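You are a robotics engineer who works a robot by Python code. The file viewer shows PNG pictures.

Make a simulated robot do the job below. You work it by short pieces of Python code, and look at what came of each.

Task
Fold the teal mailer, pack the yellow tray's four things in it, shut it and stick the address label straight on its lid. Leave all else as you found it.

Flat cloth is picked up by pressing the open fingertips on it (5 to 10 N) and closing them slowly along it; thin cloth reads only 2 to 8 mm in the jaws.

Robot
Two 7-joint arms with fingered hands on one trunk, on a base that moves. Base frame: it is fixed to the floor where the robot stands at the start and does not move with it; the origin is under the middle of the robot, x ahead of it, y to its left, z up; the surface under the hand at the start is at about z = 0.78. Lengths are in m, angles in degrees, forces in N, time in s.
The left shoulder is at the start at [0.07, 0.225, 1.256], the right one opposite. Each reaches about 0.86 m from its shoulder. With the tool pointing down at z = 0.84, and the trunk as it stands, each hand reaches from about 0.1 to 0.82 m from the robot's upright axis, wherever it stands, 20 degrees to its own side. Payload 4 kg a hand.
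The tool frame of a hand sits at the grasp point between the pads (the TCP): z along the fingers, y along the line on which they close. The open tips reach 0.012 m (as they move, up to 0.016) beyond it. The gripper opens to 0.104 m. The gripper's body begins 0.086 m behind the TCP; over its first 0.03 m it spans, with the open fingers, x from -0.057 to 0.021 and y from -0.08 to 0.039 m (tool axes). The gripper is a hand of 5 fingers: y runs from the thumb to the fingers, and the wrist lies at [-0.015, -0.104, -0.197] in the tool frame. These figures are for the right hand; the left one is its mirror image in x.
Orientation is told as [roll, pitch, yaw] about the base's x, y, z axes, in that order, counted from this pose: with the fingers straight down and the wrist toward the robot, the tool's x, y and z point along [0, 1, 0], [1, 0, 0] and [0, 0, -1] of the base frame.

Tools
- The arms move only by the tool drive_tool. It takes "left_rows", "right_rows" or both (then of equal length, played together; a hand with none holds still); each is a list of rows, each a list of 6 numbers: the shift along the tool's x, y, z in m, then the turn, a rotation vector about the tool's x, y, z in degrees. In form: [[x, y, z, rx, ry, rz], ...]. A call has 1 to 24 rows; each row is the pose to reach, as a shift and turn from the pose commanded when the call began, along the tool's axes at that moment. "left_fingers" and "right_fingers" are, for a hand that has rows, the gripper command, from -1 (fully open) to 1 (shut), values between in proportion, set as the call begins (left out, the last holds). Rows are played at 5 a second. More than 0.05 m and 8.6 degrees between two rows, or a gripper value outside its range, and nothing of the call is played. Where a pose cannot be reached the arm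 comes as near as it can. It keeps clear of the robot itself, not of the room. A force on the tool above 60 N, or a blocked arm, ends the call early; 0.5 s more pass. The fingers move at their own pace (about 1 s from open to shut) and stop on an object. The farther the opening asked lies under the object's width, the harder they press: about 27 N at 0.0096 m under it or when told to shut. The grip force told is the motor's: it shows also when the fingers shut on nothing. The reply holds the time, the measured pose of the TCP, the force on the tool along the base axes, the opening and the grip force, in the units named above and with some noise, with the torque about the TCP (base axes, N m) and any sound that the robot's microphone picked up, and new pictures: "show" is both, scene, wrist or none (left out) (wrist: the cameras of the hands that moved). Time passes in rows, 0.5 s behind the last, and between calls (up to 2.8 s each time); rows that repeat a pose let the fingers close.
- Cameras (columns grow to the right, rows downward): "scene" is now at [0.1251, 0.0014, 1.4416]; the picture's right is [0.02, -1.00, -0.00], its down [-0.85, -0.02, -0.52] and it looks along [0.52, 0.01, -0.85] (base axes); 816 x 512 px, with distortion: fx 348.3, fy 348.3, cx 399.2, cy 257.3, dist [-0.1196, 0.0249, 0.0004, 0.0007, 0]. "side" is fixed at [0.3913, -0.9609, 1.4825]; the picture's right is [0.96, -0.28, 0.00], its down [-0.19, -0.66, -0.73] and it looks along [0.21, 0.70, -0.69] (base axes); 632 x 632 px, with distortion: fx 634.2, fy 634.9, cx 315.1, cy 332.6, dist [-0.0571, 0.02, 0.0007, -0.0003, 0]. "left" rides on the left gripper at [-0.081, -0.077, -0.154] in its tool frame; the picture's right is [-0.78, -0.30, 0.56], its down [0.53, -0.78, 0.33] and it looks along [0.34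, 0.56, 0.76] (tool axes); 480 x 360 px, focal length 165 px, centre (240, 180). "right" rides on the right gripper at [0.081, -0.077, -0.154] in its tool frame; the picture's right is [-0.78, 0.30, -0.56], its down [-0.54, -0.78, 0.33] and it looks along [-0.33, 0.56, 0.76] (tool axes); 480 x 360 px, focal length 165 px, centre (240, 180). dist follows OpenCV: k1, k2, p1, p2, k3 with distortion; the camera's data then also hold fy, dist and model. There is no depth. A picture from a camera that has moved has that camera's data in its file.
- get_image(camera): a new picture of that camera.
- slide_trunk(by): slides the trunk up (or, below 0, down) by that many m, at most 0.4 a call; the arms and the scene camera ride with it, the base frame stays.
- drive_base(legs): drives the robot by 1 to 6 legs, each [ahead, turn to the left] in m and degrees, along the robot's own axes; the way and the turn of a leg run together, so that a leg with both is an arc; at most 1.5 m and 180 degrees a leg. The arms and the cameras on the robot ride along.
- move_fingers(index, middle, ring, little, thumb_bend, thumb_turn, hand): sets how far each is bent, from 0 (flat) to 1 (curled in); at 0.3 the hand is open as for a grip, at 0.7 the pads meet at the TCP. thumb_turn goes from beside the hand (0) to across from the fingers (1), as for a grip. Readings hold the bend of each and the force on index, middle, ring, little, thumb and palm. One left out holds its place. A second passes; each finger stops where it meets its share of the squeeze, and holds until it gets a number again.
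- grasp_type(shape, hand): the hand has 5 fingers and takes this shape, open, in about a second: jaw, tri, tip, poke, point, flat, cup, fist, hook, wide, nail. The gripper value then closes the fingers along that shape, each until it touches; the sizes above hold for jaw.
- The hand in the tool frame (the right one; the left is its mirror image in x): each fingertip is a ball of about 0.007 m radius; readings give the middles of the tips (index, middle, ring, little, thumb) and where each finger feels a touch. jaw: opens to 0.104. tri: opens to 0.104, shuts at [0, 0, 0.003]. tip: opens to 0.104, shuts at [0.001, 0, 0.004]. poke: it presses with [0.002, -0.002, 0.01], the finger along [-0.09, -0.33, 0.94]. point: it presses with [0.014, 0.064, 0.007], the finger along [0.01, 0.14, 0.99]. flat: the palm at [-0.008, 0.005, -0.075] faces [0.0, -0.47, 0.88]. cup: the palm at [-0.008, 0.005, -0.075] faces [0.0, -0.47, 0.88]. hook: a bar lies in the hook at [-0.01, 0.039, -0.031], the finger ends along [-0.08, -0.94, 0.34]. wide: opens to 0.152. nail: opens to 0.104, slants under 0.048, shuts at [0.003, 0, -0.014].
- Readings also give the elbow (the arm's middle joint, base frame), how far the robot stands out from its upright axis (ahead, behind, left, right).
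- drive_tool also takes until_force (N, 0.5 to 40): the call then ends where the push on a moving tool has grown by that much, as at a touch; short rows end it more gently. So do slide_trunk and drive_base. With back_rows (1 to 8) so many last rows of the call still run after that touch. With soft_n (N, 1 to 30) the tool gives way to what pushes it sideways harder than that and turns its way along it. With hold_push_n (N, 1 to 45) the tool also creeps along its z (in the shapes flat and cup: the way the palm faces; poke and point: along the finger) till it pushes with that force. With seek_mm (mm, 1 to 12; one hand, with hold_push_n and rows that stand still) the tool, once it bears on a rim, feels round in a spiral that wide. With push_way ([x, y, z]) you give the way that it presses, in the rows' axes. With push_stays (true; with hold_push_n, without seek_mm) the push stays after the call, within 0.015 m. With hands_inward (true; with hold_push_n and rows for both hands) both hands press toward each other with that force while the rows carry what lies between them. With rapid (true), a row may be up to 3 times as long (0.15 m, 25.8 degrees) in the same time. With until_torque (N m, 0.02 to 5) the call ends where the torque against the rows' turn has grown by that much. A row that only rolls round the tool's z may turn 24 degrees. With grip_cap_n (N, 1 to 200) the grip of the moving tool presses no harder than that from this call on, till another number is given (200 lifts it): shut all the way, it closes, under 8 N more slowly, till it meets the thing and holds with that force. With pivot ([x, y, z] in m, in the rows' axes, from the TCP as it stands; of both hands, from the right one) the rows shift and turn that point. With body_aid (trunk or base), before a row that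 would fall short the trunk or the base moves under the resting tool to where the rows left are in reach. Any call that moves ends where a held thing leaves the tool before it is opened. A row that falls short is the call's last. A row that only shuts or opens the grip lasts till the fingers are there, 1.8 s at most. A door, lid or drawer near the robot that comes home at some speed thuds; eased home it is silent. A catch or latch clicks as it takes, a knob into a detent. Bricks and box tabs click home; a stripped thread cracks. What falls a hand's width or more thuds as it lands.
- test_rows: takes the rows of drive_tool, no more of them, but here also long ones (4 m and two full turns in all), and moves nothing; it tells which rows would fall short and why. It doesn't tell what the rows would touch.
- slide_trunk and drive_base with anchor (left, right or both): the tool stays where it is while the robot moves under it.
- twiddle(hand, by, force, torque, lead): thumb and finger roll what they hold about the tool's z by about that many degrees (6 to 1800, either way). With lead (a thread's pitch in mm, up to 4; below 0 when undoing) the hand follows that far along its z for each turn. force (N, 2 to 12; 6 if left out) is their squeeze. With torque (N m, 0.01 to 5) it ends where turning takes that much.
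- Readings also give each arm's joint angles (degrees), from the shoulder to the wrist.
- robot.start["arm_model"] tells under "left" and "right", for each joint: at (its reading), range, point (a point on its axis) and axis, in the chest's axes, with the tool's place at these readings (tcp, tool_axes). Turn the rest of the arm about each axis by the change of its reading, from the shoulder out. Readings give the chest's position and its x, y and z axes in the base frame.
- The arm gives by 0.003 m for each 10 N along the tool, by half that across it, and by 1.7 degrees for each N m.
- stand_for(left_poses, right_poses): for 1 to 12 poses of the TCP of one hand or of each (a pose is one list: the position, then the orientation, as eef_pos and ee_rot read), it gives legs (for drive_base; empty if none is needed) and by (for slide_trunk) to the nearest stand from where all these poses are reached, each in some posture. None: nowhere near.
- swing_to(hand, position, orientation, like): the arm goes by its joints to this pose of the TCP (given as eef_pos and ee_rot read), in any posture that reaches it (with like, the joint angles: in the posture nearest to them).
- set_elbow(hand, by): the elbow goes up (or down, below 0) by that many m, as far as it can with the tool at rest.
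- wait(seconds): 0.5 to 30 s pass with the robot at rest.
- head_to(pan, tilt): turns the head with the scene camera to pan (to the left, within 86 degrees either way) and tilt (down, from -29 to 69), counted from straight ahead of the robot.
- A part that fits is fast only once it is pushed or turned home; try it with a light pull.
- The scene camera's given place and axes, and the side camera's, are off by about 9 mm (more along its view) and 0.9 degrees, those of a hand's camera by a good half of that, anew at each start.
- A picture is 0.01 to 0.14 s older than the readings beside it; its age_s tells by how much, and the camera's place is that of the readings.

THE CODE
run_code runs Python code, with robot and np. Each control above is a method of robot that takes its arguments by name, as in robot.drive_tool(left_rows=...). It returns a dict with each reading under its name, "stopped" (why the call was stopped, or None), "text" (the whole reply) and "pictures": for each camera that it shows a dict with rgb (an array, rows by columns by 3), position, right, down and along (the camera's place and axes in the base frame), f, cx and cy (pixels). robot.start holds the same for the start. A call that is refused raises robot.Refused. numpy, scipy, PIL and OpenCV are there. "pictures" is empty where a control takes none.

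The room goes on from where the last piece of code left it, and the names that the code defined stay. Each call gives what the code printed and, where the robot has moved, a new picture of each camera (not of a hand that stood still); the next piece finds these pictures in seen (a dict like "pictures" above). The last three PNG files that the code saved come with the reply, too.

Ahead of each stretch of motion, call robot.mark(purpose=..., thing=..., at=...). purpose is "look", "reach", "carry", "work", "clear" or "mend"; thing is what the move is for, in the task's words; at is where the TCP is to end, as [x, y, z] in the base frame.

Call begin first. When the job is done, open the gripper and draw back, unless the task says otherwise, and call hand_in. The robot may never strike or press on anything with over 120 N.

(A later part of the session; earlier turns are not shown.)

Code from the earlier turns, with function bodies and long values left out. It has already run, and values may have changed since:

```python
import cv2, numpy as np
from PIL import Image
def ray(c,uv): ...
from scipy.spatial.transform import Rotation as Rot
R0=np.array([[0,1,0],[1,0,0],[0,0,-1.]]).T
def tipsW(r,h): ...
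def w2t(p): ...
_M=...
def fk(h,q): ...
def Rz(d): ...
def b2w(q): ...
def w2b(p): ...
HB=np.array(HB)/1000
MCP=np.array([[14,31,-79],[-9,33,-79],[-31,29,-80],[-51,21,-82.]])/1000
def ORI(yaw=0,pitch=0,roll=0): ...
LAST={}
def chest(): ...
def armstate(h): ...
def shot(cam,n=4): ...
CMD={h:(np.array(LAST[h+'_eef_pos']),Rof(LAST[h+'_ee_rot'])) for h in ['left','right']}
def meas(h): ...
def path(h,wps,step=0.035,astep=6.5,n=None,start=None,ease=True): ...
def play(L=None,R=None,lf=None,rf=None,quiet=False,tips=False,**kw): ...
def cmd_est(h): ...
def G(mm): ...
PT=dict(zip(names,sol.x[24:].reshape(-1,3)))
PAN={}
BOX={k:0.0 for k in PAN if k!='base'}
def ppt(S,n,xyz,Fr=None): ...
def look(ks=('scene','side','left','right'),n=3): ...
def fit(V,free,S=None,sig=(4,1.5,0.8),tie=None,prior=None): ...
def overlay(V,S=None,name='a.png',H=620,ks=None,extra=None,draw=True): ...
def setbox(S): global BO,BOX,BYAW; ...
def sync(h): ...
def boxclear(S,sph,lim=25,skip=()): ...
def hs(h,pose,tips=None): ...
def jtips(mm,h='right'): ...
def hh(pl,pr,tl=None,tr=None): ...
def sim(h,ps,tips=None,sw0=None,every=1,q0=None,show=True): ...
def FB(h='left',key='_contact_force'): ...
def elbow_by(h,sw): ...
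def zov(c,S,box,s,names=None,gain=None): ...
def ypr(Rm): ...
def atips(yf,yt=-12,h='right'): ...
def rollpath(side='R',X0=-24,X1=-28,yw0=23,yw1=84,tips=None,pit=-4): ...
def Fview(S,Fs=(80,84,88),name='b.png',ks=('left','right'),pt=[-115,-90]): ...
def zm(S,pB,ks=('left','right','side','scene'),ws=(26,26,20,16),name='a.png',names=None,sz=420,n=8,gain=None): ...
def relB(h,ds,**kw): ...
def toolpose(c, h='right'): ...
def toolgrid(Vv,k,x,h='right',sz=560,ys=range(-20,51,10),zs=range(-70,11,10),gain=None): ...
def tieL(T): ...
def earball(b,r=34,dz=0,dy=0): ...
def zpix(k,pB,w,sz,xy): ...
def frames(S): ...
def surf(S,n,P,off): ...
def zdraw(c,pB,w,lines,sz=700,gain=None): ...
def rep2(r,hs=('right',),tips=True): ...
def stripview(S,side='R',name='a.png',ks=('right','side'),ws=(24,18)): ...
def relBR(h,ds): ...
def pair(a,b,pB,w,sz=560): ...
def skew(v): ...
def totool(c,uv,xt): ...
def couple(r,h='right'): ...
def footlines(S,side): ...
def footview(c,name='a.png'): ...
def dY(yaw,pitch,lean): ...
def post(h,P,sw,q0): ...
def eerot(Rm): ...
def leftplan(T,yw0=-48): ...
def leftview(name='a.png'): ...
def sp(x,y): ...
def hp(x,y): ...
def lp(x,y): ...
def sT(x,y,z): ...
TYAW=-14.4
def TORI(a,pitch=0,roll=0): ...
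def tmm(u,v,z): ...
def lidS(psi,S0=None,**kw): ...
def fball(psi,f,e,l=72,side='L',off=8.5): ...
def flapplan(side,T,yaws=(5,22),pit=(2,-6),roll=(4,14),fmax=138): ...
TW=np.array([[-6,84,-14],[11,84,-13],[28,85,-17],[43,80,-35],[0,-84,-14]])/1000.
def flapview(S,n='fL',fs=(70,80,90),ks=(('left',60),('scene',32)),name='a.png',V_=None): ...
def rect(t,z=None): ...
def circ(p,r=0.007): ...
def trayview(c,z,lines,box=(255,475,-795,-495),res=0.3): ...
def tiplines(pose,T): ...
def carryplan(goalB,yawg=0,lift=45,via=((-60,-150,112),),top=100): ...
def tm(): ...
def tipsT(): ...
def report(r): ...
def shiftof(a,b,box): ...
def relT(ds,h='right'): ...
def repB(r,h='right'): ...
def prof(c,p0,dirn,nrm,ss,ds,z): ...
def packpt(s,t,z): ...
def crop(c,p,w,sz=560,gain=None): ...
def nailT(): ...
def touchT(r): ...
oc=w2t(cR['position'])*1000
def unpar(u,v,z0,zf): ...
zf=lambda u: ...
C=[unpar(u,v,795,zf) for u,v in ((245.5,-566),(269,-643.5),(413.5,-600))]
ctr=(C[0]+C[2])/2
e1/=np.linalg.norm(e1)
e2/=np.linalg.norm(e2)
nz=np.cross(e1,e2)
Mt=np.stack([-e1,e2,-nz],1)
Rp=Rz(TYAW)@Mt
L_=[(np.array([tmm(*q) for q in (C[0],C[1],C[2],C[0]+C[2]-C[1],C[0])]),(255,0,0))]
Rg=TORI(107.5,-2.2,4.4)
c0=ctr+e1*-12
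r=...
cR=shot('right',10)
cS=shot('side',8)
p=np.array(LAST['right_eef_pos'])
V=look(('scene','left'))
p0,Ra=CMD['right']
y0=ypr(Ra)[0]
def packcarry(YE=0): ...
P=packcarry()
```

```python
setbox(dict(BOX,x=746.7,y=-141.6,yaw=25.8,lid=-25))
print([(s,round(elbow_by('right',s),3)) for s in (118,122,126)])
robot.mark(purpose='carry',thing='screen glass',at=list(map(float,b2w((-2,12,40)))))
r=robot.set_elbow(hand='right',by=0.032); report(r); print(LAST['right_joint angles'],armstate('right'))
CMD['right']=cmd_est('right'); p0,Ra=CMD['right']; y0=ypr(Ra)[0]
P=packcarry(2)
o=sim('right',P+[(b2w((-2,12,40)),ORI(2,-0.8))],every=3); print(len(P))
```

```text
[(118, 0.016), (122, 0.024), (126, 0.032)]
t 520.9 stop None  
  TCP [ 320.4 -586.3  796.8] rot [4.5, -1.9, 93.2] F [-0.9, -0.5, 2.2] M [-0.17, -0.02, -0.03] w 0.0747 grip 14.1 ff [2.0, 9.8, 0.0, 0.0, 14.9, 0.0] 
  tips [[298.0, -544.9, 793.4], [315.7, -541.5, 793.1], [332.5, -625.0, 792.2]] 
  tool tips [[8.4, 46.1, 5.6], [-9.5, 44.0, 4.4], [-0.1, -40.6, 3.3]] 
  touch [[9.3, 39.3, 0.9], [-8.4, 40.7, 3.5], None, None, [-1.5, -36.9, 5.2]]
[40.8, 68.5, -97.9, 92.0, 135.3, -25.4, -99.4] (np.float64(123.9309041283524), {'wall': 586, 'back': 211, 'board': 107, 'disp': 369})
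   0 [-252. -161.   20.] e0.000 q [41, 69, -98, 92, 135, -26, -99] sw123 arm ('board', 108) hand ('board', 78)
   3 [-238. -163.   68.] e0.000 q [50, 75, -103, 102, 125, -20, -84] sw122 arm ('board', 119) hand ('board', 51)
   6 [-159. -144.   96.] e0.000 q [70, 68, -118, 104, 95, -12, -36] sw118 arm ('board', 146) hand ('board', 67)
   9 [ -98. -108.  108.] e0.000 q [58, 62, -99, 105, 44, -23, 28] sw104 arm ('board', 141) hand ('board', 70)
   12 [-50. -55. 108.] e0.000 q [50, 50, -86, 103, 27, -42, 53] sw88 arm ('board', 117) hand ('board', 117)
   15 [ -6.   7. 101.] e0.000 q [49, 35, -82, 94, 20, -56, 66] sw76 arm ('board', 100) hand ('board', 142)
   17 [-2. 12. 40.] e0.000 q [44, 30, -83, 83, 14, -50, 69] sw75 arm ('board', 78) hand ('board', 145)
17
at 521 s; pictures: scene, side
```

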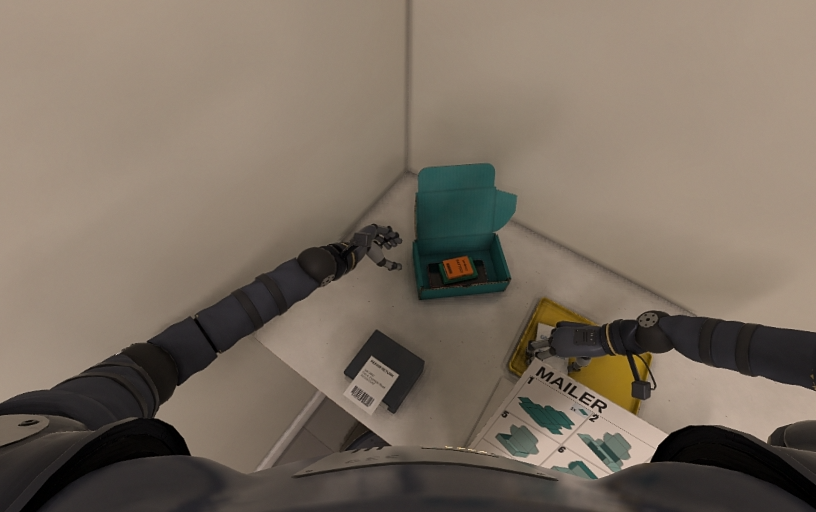

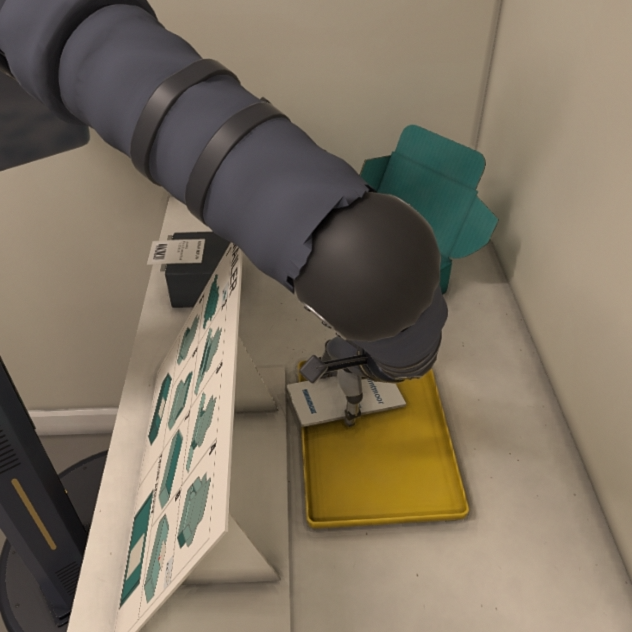

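```python
cA=shot('right',8)
r=play(R=[(p0+[0,0,z],Ra) for z in (0.005,0.013,0.018)],quiet=True); report(r)
cB=shot('right',8); cS=shot('side',8); p=np.array(LAST['right_eef_pos'])
for nm,bx in (('nearL',(206,144,224,162)),('nearR',(170,196,188,214)),('farR',(280,258,298,276))): print(nm,shiftof(cA,cB,bx))
Image.fromarray(np.hstack([zov(cA,None,(160,130,320,290),3.6,gain=1.8),zov(cB,None,(160,130,320,290),3.6,gain=1.8),crop(cS,p,80,577)])).save('b.png')
```

```text
t 521.7 stop None  
  TCP [ 319.8 -586.9  815. ] rot [4.6, -2.1, 93.0] F [0.1, 0.4, -0.1] M [-0.01, 0.0, 0.0] w 0.0749 grip 14.2 ff [2.0, 10.1, 0.0, 0.0, 12.1, 0.0] 
  tips [[297.6, -545.4, 811.8], [315.3, -542.0, 811.5], [331.7, -625.6, 810.2]] 
  tool tips [[8.4, 46.1, 5.6], [-9.5, 44.0, 4.4], [-0.1, -40.6, 3.3]] 
  touch [[9.3, 39.9, -0.6], [-9.2, 40.2, 4.2], None, None, [-0.1, -34.6, 3.3]]
nearL [0.8  0.45]
nearR [0.15 0.51]
farR [-0.56  0.28]
at 522 s; pictures: scene, right, side, b.png
```

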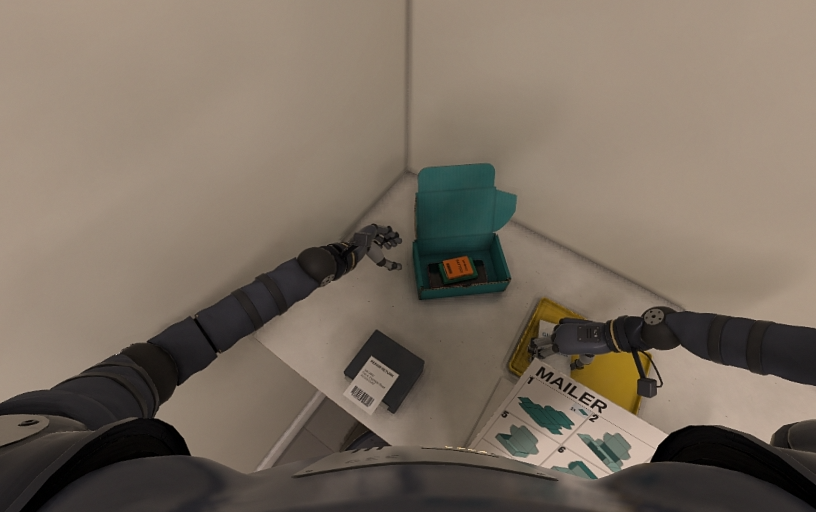

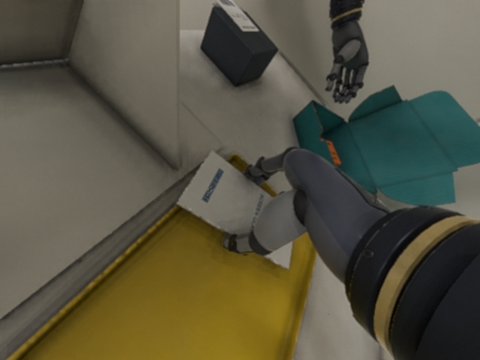

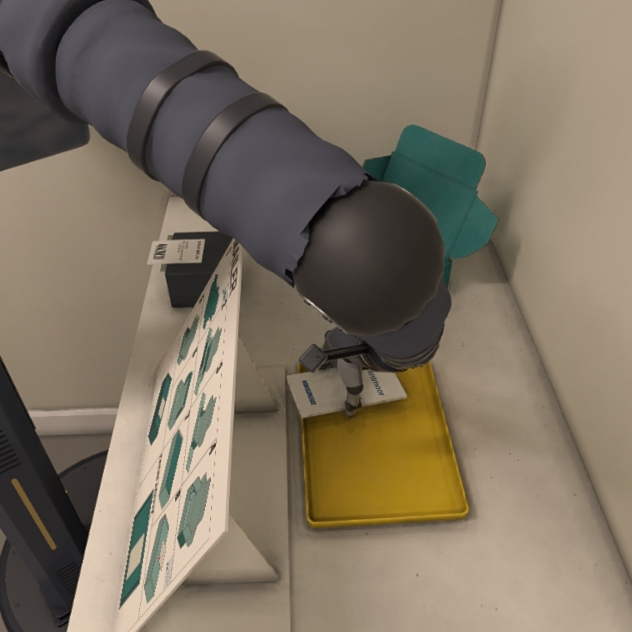

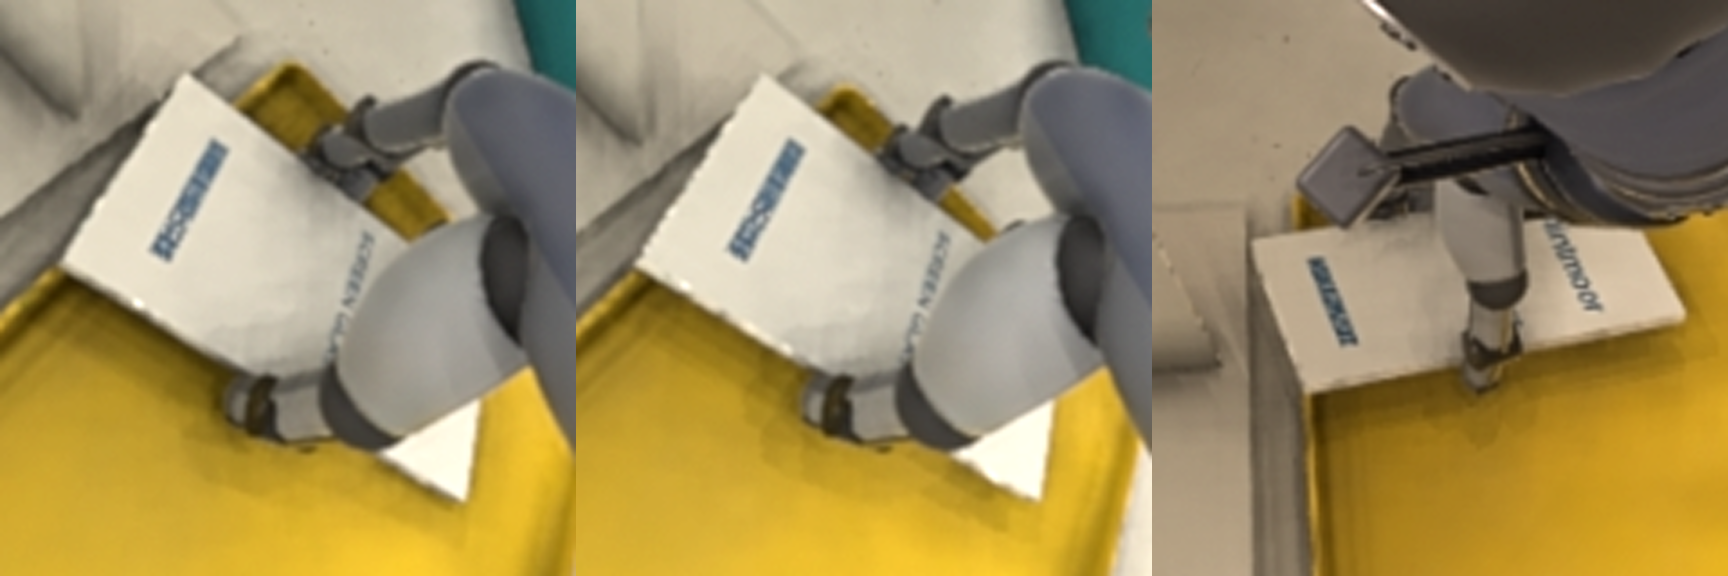

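```python
def toolplane(c,uv,zt,h='right'):
    p,Rm=meas(h); d=ray(c,uv)@Rm; o=Rm.T@(np.array(c['position'])-p); return (o+d*((zt/1000-o[2])/d[:,2])[:,None])*1000
uv=np.array([(766-576,75),(638-576,262),(1040-576,501)])/3.6+[160,130]-0.5
Q=toolplane(cB,uv,-1.5); print(np.round(Q,1),np.linalg.norm(Q[0]-Q[1]),np.linalg.norm(Q[2]-Q[1]),'centre',(Q[0]+Q[2])/2,'skew',np.degrees(np.arctan2(Q[1,1]-Q[2,1],Q[1,0]-Q[2,0])))
sk=np.degrees(np.arctan2(Q[1,1]-Q[2,1],Q[1,0]-Q[2,0])); PC=(Q[0]+Q[2])/2
YE=float(np.clip(sk,-6,6))
y0=ypr(CMD['right'][1])[0]
wp=[(CMD['right'][0]+np.array([0.006,0.002,0.028]),ORI(y0-3,-1.5,2.5)),(b2w((-175,-150,92)),ORI(YE+(y0-YE)*0.78,-0.8,0)),(b2w((-95,-105,108)),ORI(YE+(y0-YE)*0.45,-0.8,0)),(b2w((-35,-35,108)),ORI(YE+(y0-YE)*0.14,-0.8)),(b2w((-6,9,99)),ORI(YE,-0.8)),(b2w((-5,12,84)),ORI(YE,-0.8))]
P=path('right',wp,step=0.036,astep=6)
r=play(R=P,quiet=True); repB(r)
cR=shot('right',8); cL=shot('left',8)
Image.fromarray(np.hstack([zov(cR,None,(110,80,350,320),3.2,gain=2.0),zov(cL,None,(220,90,460,330),3.2,gain=2.0)])).save('a.png')
```

```text
[[ 61.   43.7  -1.5]
 [ 64.8 -31.2  -1.5]
 [-88.4 -36.5  -1.5]] 74.95583095613127 153.2856673299914 centre [-13.7295985   3.5733541  -1.5      ] skew 1.984071808196807
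t 525.1 stop None  [] 
  TCP B [-4.9 11.9 85.3] ypr [ 1.9 -0.9  0.5] F [-0.31  0.04 -0.3 ] w 0.0749 grip 14.5 ff [2.3, 9.7, 0.1, 0.1, 12.1, 0.0] sw 73 ('board', 88) 
  tips B [[41.0, 21.9, 80.5], [39.5, 3.9, 81.5], [-45.4, 10.5, 81.4]] 
  touch [[9.1, 41.0, 1.7], [-9.4, 40.4, 4.6], None, None, [0.1, -34.9, 3.1]]
at 525 s; pictures: scene, right, side, a.png
```

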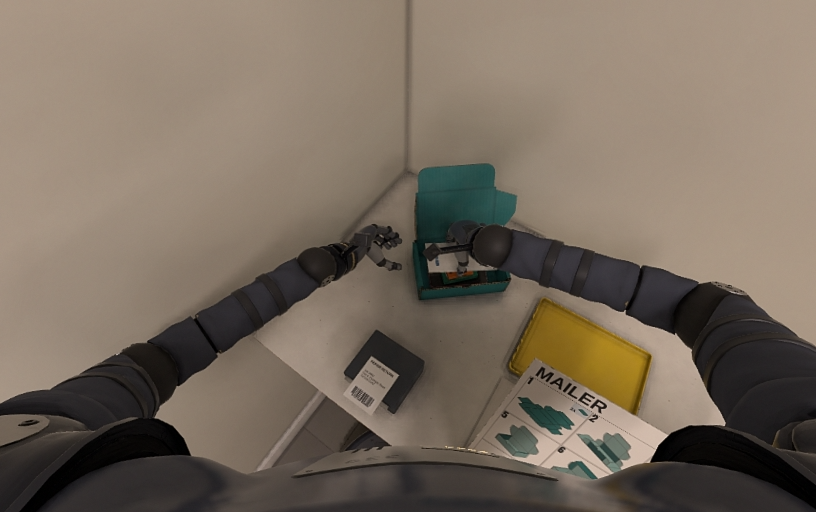

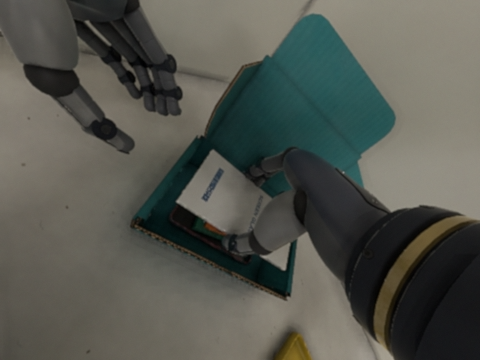

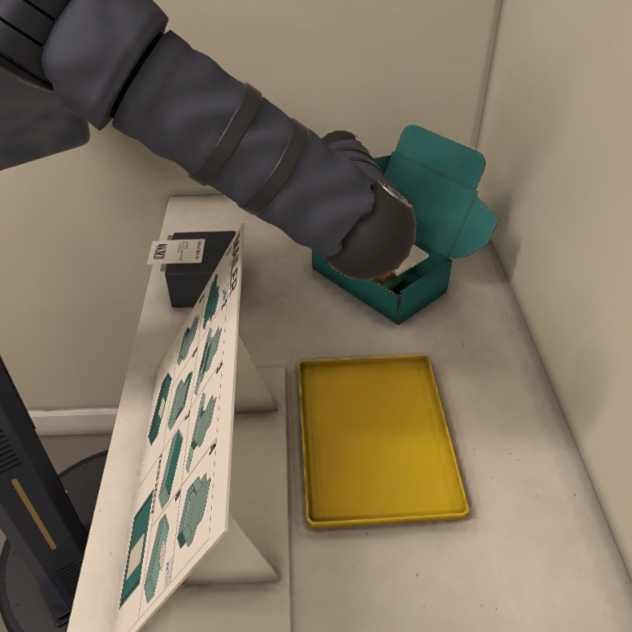

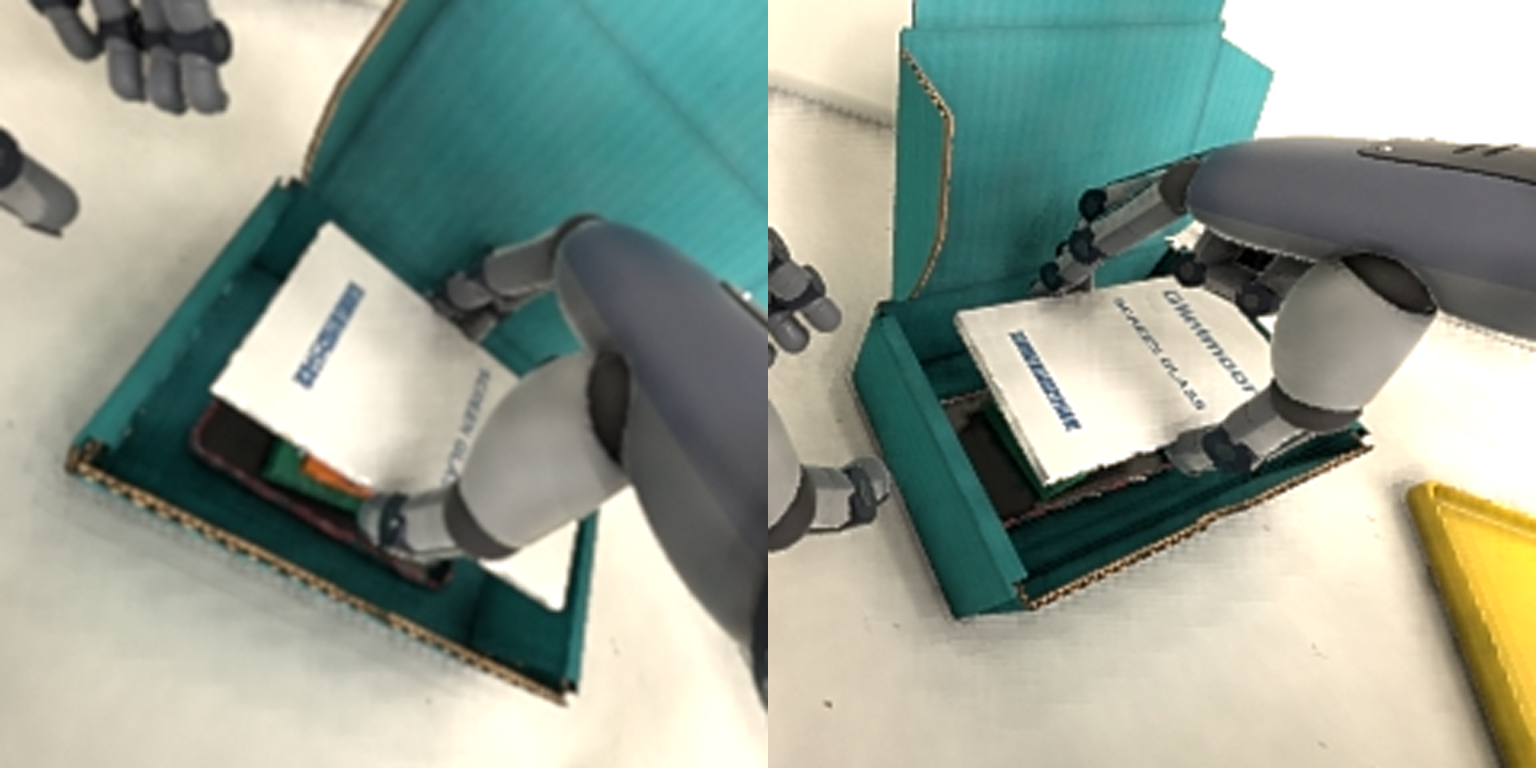

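```python
sync('right')
P=path('right',[(b2w((-4.5,13.2,43)),ORI(1.9,-0.8))],step=0.016)
r=play(R=P,quiet=True); repB(r)
if not r['stopped'] and abs(FB('right')[2]+0.3)<1.5:
    r=robot.drive_tool(right_rows=[[0,0,0.002*i,0,0,0] for i in range(1,6)],until_force=1.8); repB(r)
    if r['stopped'] and w2b(LAST['right_eef_pos'])[2]<41:
        r=robot.drive_tool(right_rows=[[0,0,0,0,0,0]],right_fingers=G(85)); repB(r)
cR=shot('right',8); cL=shot('left',8)
Image.fromarray(np.hstack([zov(cR,None,(110,80,350,320),3.2,gain=2.0),zov(cL,None,(220,90,460,330),3.2,gain=2.0)])).save('a.png')
```

```text
t 526.4 stop None  [] 
  TCP B [-3.3 13.9 41.9] ypr [ 2.1 -0.9  0.1] F [-0.09  0.04 -0.6 ] w 0.0749 grip 14.2 ff [2.3, 9.8, 0.0, 0.0, 12.0, 0.0] sw 73 ('board', 75) 
  tips B [[42.6, 24.0, 37.0], [41.1, 6.0, 38.2], [-43.8, 12.3, 38.0]] 
  touch [[8.9, 40.8, 0.6], [-8.6, 39.5, 3.3], None, None, [-0.1, -35.0, 3.8]]
t 527.6 stop stopped in row 4 (right hand): the force on the tool changed by as much as was asked; the commanded pose now lies on the row's line, as far along as the tool got  [] 
  TCP B [-4.  15.1 40. ] ypr [ 1.8 -0.7  0. ] F [-1.06 -0.82 -0.5 ] w 0.0749 grip 14.4 ff [2.1, 9.9, 0.0, 0.0, 12.2, 0.1] sw 73 ('board', 73) 
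  tips B [[41.8, 24.9, 35.0], [40.3, 7.0, 36.1], [-44.6, 13.7, 36.2]] 
  touch [[8.4, 41.0, 1.6], [-8.8, 40.2, 4.7], None, None, [-0.1, -34.9, 3.9]]
t 528.9 stop None  [] 
  TCP B [-4.  15.1 39.8] ypr [ 1.9 -0.8  0. ] F [ 0.4  -0.08  0.2 ] w 0.0886 grip 0.0 ff [0.0, 0.2, 0.0, 0.0, 0.1, 0.1] sw 73 ('board', 73) 
  tips B [[40.6, 23.9, 32.4], [45.5, 7.2, 36.9], [-53.7, 13.5, 35.8]] 
  touch [None, [-9.2, 66.0, -10.3], None, None, None]
at 529 s; pictures: scene, right, side, a.png
```

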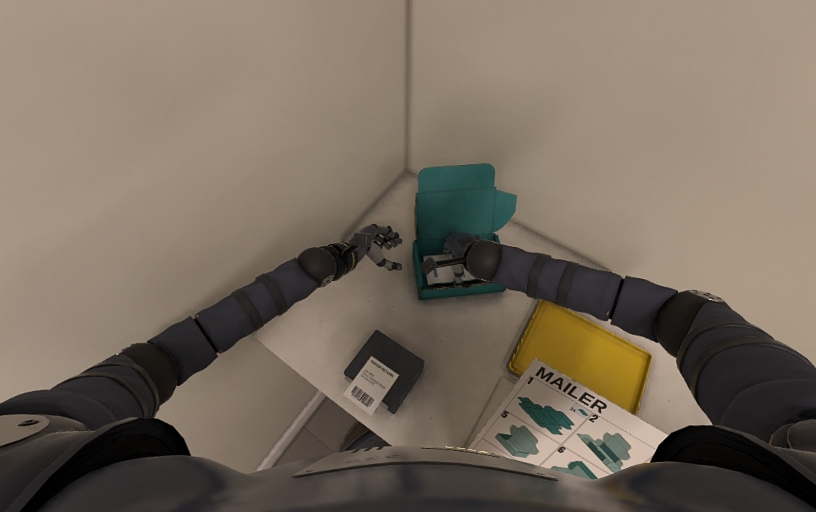

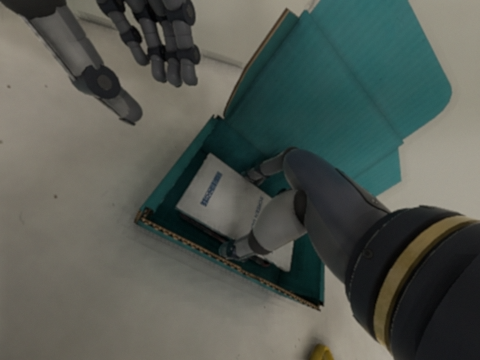

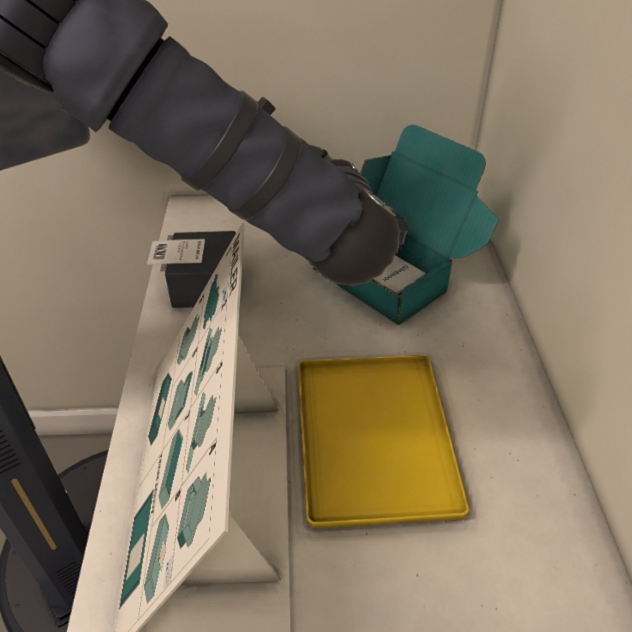

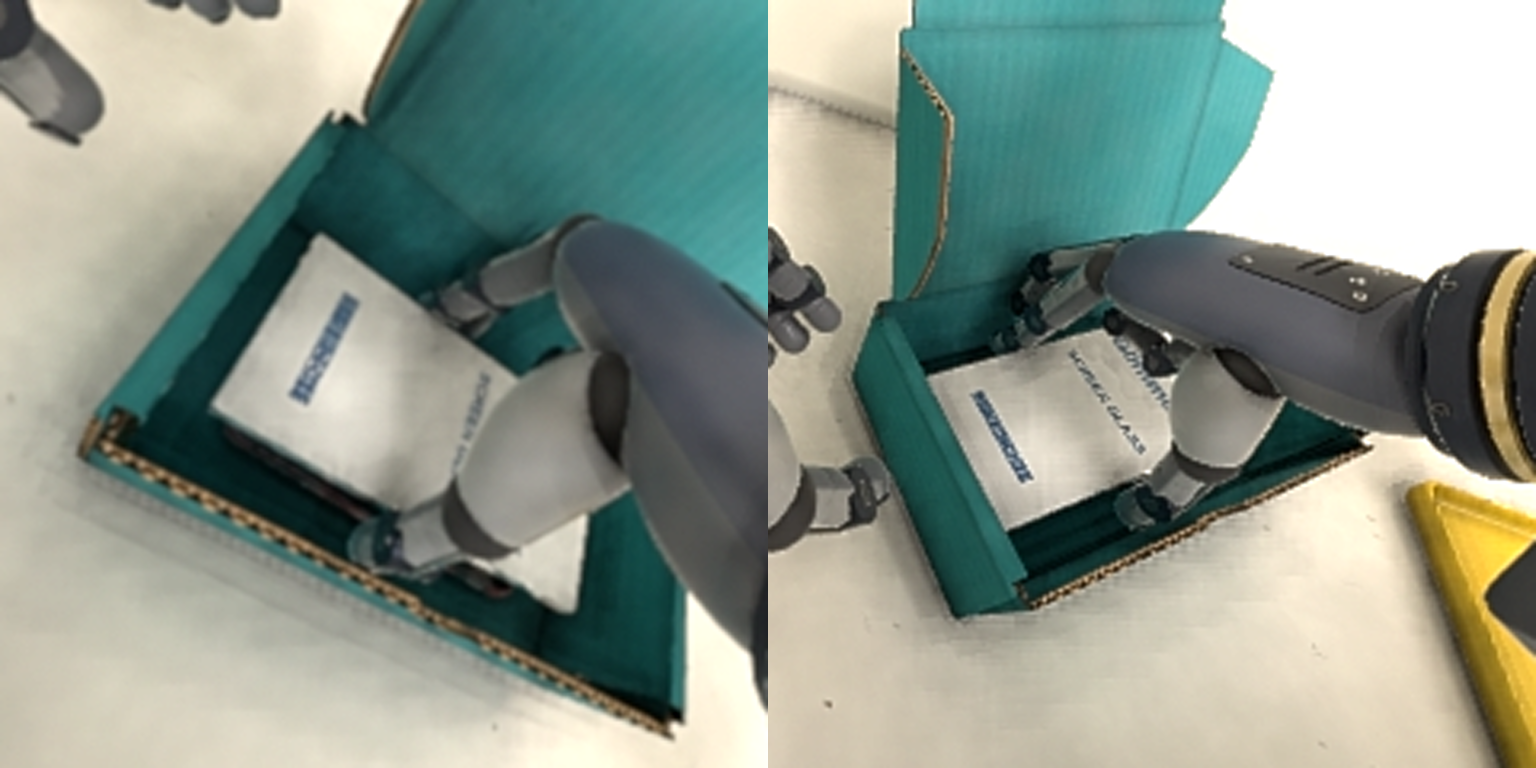

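```python
import inspect
V=look()
print(V.keys())
```

```text
dict_keys(['scene', 'side', 'left', 'right'])
at 529 s; pictures: none, as the robot has not moved
```

```python
for n,v in PAN.items(): print(n, v[0], np.round(v[1],1).tolist() if v[1] is not None else None, v[2], np.round(np.array(v[3]),1).tolist())
print(TW, R0)
overlay(V,BOX,name='a.png')
print(LAST['right_fingertips'], LAST['left_fingertips'])
print([k for k in LAST])
```

```text
base None None None [[-61.5, -102.5], [61.5, -102.5], [61.5, 102.5], [-61.5, 102.5]]
F base [-61.5, 0.0] (0, 1, 0) [[-61.5, -100.0], [-61.5, 100.0], [-124.0, 100.0], [-124.0, 10.0], [-116.9, 7.1], [-114.0, 0.0], [-116.9, -7.1], [-124.0, -10.0], [-124.0, -100.0]]
B base [61.5, 0.0] (0, -1, 0) [[61.5, -100.0], [124.5, -100.0], [124.5, 100.0], [61.5, 100.0]]
lid B [124.5, 0.0] (0, -1, 0) [[124.5, -91.0], [244.0, -91.0], [244.0, 91.0], [124.5, 91.0]]
tuck lid [244, 0] (0, -1, 0) [[244.0, -86.5], [281.0, -86.0], [288.3, -84.6], [294.4, -80.4], [298.6, -74.3], [300.0, -67.0], [300.0, 67.0], [298.6, 74.3], [294.4, 80.4], [288.3, 84.6], [281.0, 86.0], [244.0, 86.5]]
eBL B [0, 100] (1, 0, 0) [[64.5, 100.0], [64.5, 157.0], [106.0, 157.0], [119.5, 131.0], [122.0, 100.0]]
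eFL F [0, 100] (1, 0, 0) [[-64.5, 100.0], [-64.5, 157.0], [-106.0, 157.0], [-119.5, 131.0], [-122.0, 100.0]]
oL base [0.0, 102.5] (1, 0, 0) [[-62.0, 102.5], [62.0, 102.5], [62.0, 166.5], [-62.0, 166.5]]
sL oL [0.0, 166.5] (1, 0, 0) [[-59.0, 166.5], [59.0, 166.5], [59.0, 173.0], [-59.0, 173.0]]
iL sL [0, 173] (1, 0, 0) [[-59.0, 173.0], [59.0, 173.0], [55.5, 233.2], [43.0, 233.2], [42.0, 236.0], [22.0, 236.0], [21.0, 233.2], [-21.0, 233.2], [-22.0, 236.0], [-42.0, 236.0], [-43.0, 233.2], [-55.5, 233.2]]
fL lid [0, 91] (1, 0, 0) [[127.0, 91.0], [130.0, 102.0], [138.0, 114.0], [150.0, 126.0], [164.0, 137.0], [178.0, 145.0], [217.7, 145.0], [236.5, 91.0]]
eBR B [0, -100] (-1, 0, 0) [[64.5, -100.0], [64.5, -157.0], [106.0, -157.0], [119.5, -131.0], [122.0, -100.0]]
eFR F [0, -100] (-1, 0, 0) [[-64.5, -100.0], [-64.5, -157.0], [-106.0, -157.0], [-119.5, -131.0], [-122.0, -100.0]]
oR base [0.0, -102.5] (-1, 0, 0) [[-62.0, -102.5], [62.0, -102.5], [62.0, -166.5], [-62.0, -166.5]]
sR oR [0.0, -166.5] (-1, 0, 0) [[-59.0, -166.5], [59.0, -166.5], [59.0, -173.0], [-59.0, -173.0]]
iR sR [0, -173] (-1, 0, 0) [[-59.0, -173.0], [59.0, -173.0], [55.5, -233.2], [43.0, -233.2], [42.0, -236.0], [22.0, -236.0], [21.0, -233.2], [-21.0, -233.2], [-22.0, -236.0], [-42.0, -236.0], [-43.0, -233.2], [-55.5, -233.2]]
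fR lid [0, -91] (-1, 0, 0) [[127.0, -91.0], [130.0, -102.0], [138.0, -114.0], [150.0, -126.0], [164.0, -137.0], [178.0, -145.0], [217.7, -145.0], [236.5, -91.0]]
[[-0.006  0.084 -0.014]
 [ 0.011  0.084 -0.013]
 [ 0.028  0.085 -0.017]
 [ 0.043  0.08  -0.035]
 [ 0.    -0.084 -0.014]] [[ 0.  1.  0.]
 [ 1.  0.  0.]
 [ 0.  0. -1.]]
[[0.0074, 0.0448, 0.008], [-0.0095, 0.0492, 0.0036], [-0.0243, -0.007, -0.0581], [-0.0365, -0.0077, -0.0644], [0.0001, -0.0497, 0.0033]] [[-0.006, 0.0331, 0.0038], [0.012, 0.0325, 0.0038], [0.0267, 0.0318, -0.0002], [0.0434, 0.0357, -0.0123], [0.0006, -0.0326, 0.0023]]
['stopped', 'time', 'left_eef_pos', 'left_ee_rot', 'left_contact_force', 'left_moment', 'left_grip_width', 'left_finger_force', 'left_shape', 'left_bend', 'left_finger forces', 'left_fingertips', 'left_joint angles', 'left_elbow', 'right_eef_pos', 'right_ee_rot', 'right_contact_force', 'right_moment', 'right_grip_width', 'right_finger_force', 'right_shape', 'right_bend', 'right_finger forces', 'right_fingertips', 'right_joint angles', 'right_elbow', 'trunk travel left (down, up)', 'robot x, y, heading', 'stands out', 'chest position', 'chest axes', 'head pan, tilt', 'arm_model', "left joints allow a turn about the tool's z of", "right joints allow a turn about the tool's z of", 'right hand out of reach, approached as far as the arm can', 'right_touch', 'stopped in row 5 (right hand)', 'left_mean force', 'right_mean force', 'right_still pressing with', 'left_touch', 'stopped in row 6 (left hand)', 'stopped in row 9 (left hand)', 'stopped in row 7 (left hand)', 'left hand out of reach, approached as far as the arm can', 'stopped in row 5 (left hand)', 'left_still pressing with', 'stopped in row 4 (right hand)', 'stopped in row 4 (left hand)', 'stopped in row 8 (left hand)', 'the left forearm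 leant on something, up to 19 N', 'the left forearm leant on something, up to 12 N', 'stopped in row 6 (right hand)', 'heard', 'stopped in row 3 (right hand)', 'stopped in row 7 (right hand)', 'stopped in row 8 (right hand)', 'stopped in row 9 (right hand)']
at 529 s; pictures: a.png
```

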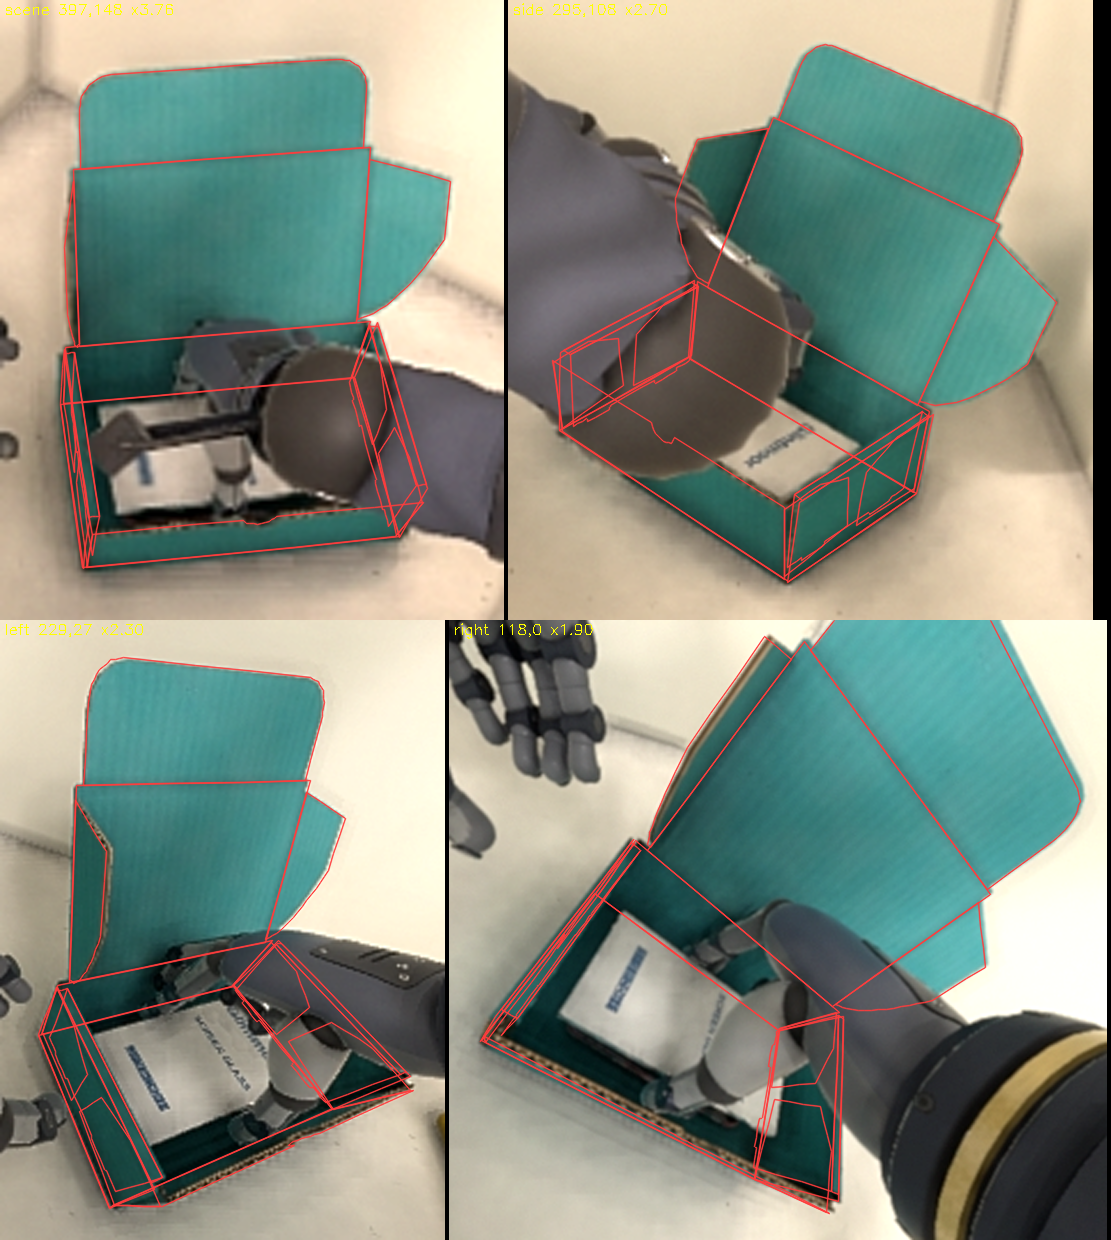

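```python
tb=w2b(tipsW(LAST,'right')); print(np.round(tb,1), LAST['right_bend'], LAST['right_finger forces'], LAST['right_finger_force'], FB('right'))
ims=[]
for k,w in (('right',40),('left',30)):
    c=shot(k,8)
    ims.append(zdraw(c,tb[0],w,[(np.array([b2w([x,y,40]) for x,y in ((-38,-78),(38,-78),(38,78),(-38,78),(-38,-78))]),(255,0,0))],sz=560))
Image.fromarray(np.vstack([i[:555,:1110] for i in ims])).save('a.png')
```

```text
[[ 40.6  23.9  32.4]
 [ 45.5   7.2  36.9]
 [-11.   -9.5  97.8]
 [-11.4 -21.7 104.1]
 [-53.7  13.5  35.8]] [0.37, 0.38, 0.97, 0.98, 0.37, 0.98] [0.0, 0.2, 0.0, 0.0, 0.1, 0.1] 0.0 [ 0.4  -0.08  0.2 ]
at 529 s; pictures: a.png
```

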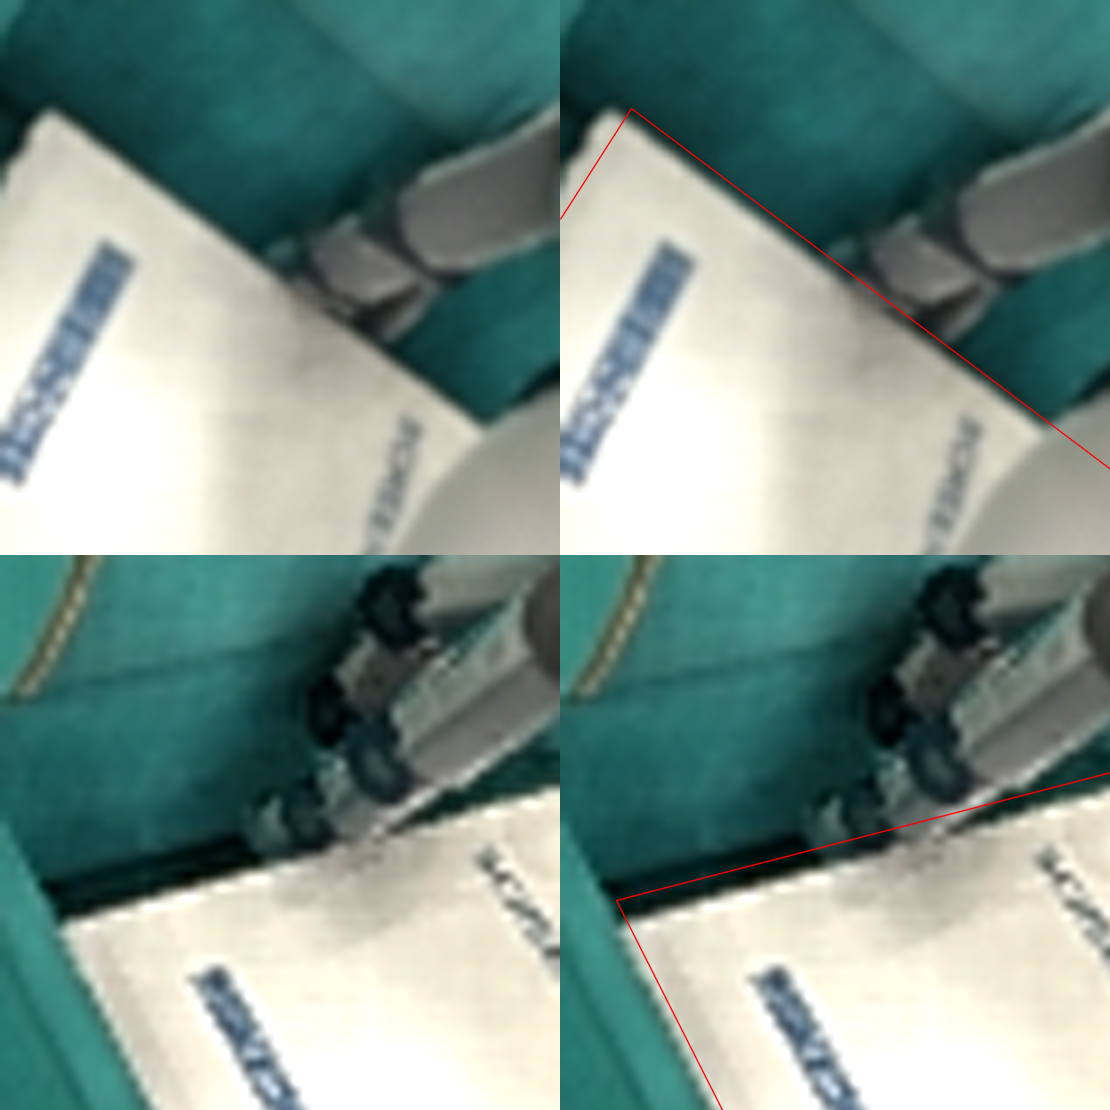

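```python
print(np.round(HB*1000).astype(int).tolist()); print(np.round(np.array(MCP)*1000).tolist())
HX,HZ=63.7,64.5
def lp(th,l,e,Y):
    "lid coords -> box coords; th = lid open angle, l along lid, e inward"
    a=np.radians(th); return np.array([HX-l*np.cos(a)-e*np.sin(a),Y,HZ+l*np.sin(a)-e*np.cos(a)])
def tp(th,t,d,off,Y):
    "point on tuck: d from crease, off outward from its mid-plane"
    b=np.radians(t); return lp(th,119.5+d*np.cos(b)+off*np.sin(b),d*np.sin(b)-off*np.cos(b),Y)
def ST(th,**kw): return lidS(th-90,**kw)
print(np.round(w2b(ppt(ST(70,tuck=60),'tuck',[[300,0,0]])[0]),1),np.round(tp(70,60,56,0,0),1))
def triT(mm):
    T=jtips(mm); T[2]=[-0.0243,-0.007,-0.0581]; T[3]=[-0.0365,-0.0077,-0.0644]; return T
sync('right')
Y0=-30
for yaw in (0,):
  for sw0 in (None,):
    wp=[(b2w([-2,15,62]),ORI(2,0,0)),(b2w([20,5,150]),ORI(1,3,0)),(b2w([85,-15,240]),ORI(0,10,0)),(b2w([135,Y0,243]),ORI(0,17,0)),(b2w(tp(110,0,33,0,Y0)),ORI(0,17,0))]
    ps=path('right',wp)
    fold=[(b2w(tp(th,t,33,0,Y0)),ORI(0,p,0)) for th,t,p in ((107,10,-5),(108,30,-28),(111,55,-45),(114,80,-55),(117,105,-62))]
    ps2=path('right',fold,start=ps[-1])
    o=sim('right',ps+ps2,triT(40),every=2)
```

```text
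[[-15, -104, -197, 42], [-15, -87, -174, 39], [-15, -70, -152, 36], [-15, -53, -129, 33], [-44, -35, -110, 17], [-44, -15, -101, 16], [-44, 5, -92, 15], [-44, 25, -83, 14], [-18, -35, -110, 17], [-18, -15, -101, 16], [-18, 5, -92, 15], [-18, 25, -83, 14], [8, -35, -110, 17], [8, -15, -101, 16], [8, 5, -92, 15], [8, 25, -83, 14], [0, -24, -93, 16], [0, -30, -76, 15], [0, -35, -58, 14], [81, -83, -165, 24], [10, -75, -165, 10], [40, -79, -168, 10], [70, -83, -172, 10]]
[[14.0, 31.0, -79.0], [-9.0, 33.0, -79.0], [-31.0, 29.0, -80.0], [-51.0, 21.0, -82.0]]
[-32.2  -0.  186.5] [-32.3   0.  186.5]
   0 [-2. 15. 63.] e0.000 q [45, 31, -80, 87, 17, -54, 66] sw73 arm ('board', 84) hand ('board', 146)
   2 [  9.  10. 116.] e0.000 q [50, 33, -79, 92, 25, -60, 62] sw73 arm ('board', 116) hand ('back', 161)
   4 [ 32.   1. 178.] e0.000 q [57, 33, -76, 93, 36, -66, 56] sw73 arm ('board', 150) hand ('back', 135)
   6 [ 73. -12. 236.] e0.000 q [66, 29, -73, 83, 49, -71, 47] sw73 arm ('back', 165) hand ('back', 90)
   8 [132. -29. 243.] e0.000 q [72, 19, -72, 56, 59, -71, 30] sw71 arm ('back', 89) hand ('back', 27)
   10 [116. -30. 208.] e0.000 q [68, 20, -73, 58, 58, -69, 31] sw72 arm ('back', 98) hand ('back', 38)
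   12 [110. -30. 210.] e0.000 q [66, 26, -74, 71, 50, -64, 41] sw73 arm ('back', 127) hand ('back', 51)
   14 [104. -30. 211.] e0.000 q [62, 31, -75, 82, 38, -59, 51] sw74 arm ('back', 158) hand ('back', 66)
   16 [ 99. -30. 211.] e0.000 q [57, 35, -75, 91, 20, -54, 62] sw74 arm ('board', 152) hand ('back', 84)
   18 [ 95. -30. 211.] e0.000 q [49, 38, -73, 95, -2, -50, 74] sw72 arm ('board', 127) hand ('back', 96)
   20 [ 90. -30. 207.] e0.000 q [39, 37, -69, 96, -27, -46, 87] sw68 arm ('board', 95) hand ('back', 104)
   22 [ 87. -30. 200.] e0.000 q [32, 35, -65, 92, -52, -44, 102] sw64 arm ('board', 60) hand ('back', 109)
   24 [ 85. -30. 187.] e0.000 q [28, 32, -64, 84, -74, -46, 120] sw62 arm ('board', 34) hand ('back', 113)
   25 [ 86. -30. 178.] e0.000 q [27, 30, -66, 78, -84, -49, 129] sw63 arm ('board', 27) hand ('back', 114)
at 529 s; pictures: none, as the robot has not moved
```

```python
for h in ('left','right'): print(h,_M[h]['rng'].tolist())
def room(pB):
    q=w2t(np.array([b2w(pB)]))[0]; return int((0.635-q[0])*1000),int(-q[1]*1000)
for n,p in dict(flapcorner=lp(117,93,0,-145),flapmid=lp(117,72,0,-135),tucktipR=lp(117,175,0,-75),tucktipL=lp(117,175,0,75),lidR=lp(117,119,0,-91),c=[0,0,0],left=[0,200,0]).items(): print(n,np.round(p),room(p))
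print('shoulders B',[np.round(w2b(chest()[0]+chest()[1]@fk(h,LAST[h+'_joint angles'])[2][1])) for h in ('left','right')])
print('dispenser/label B',{k:np.round(w2b(PT[k])) for k in ('lBL','lBR','lFL','lFR')})
print('board top-left B',np.round(w2b(tmm(202,-513,1045))))
V=look(('scene','side'))
Image.fromarray(np.hstack([np.pad(V['scene']['rgb'],((0,120),(0,0),(0,0))),V['side']['rgb']]).astype(np.uint8)).save('a.png')
```

```text
left [[-66.0, 170.0], [-23.0, 147.0], [-147.0, 147.0], [2.0, 144.0], [-164.0, 164.0], [-115.0, 115.0], [-172.0, 172.0]]
right [[-66.0, 170.0], [-23.0, 147.0], [-147.0, 147.0], [2.0, 144.0], [-164.0, 164.0], [-115.0, 115.0], [-172.0, 172.0]]
flapcorner [ 106. -145.  147.] (51, 342)
flapmid [  96. -135.  129.] (65, 341)
tucktipR [143. -75. 220.] (68, 265)
tucktipL [143.  75. 220.] (164, 150)
lidR [118. -91. 171.] (77, 293)
c [0 0 0] (225, 300)
left [  0 200   0] (354, 147)
shoulders B [array([-437.,  395.,  564.]), array([-489.,  -52.,  564.])]
dispenser/label B {'lBL': array([-209.,  217.,   75.]), 'lBR': array([-252.,  166.,   75.]), 'lFL': array([-278.,  276.,   74.]), 'lFR': array([-321.,  225.,   74.])}
board top-left B [-296.  -29.  265.]
at 529 s; pictures: a.png
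```

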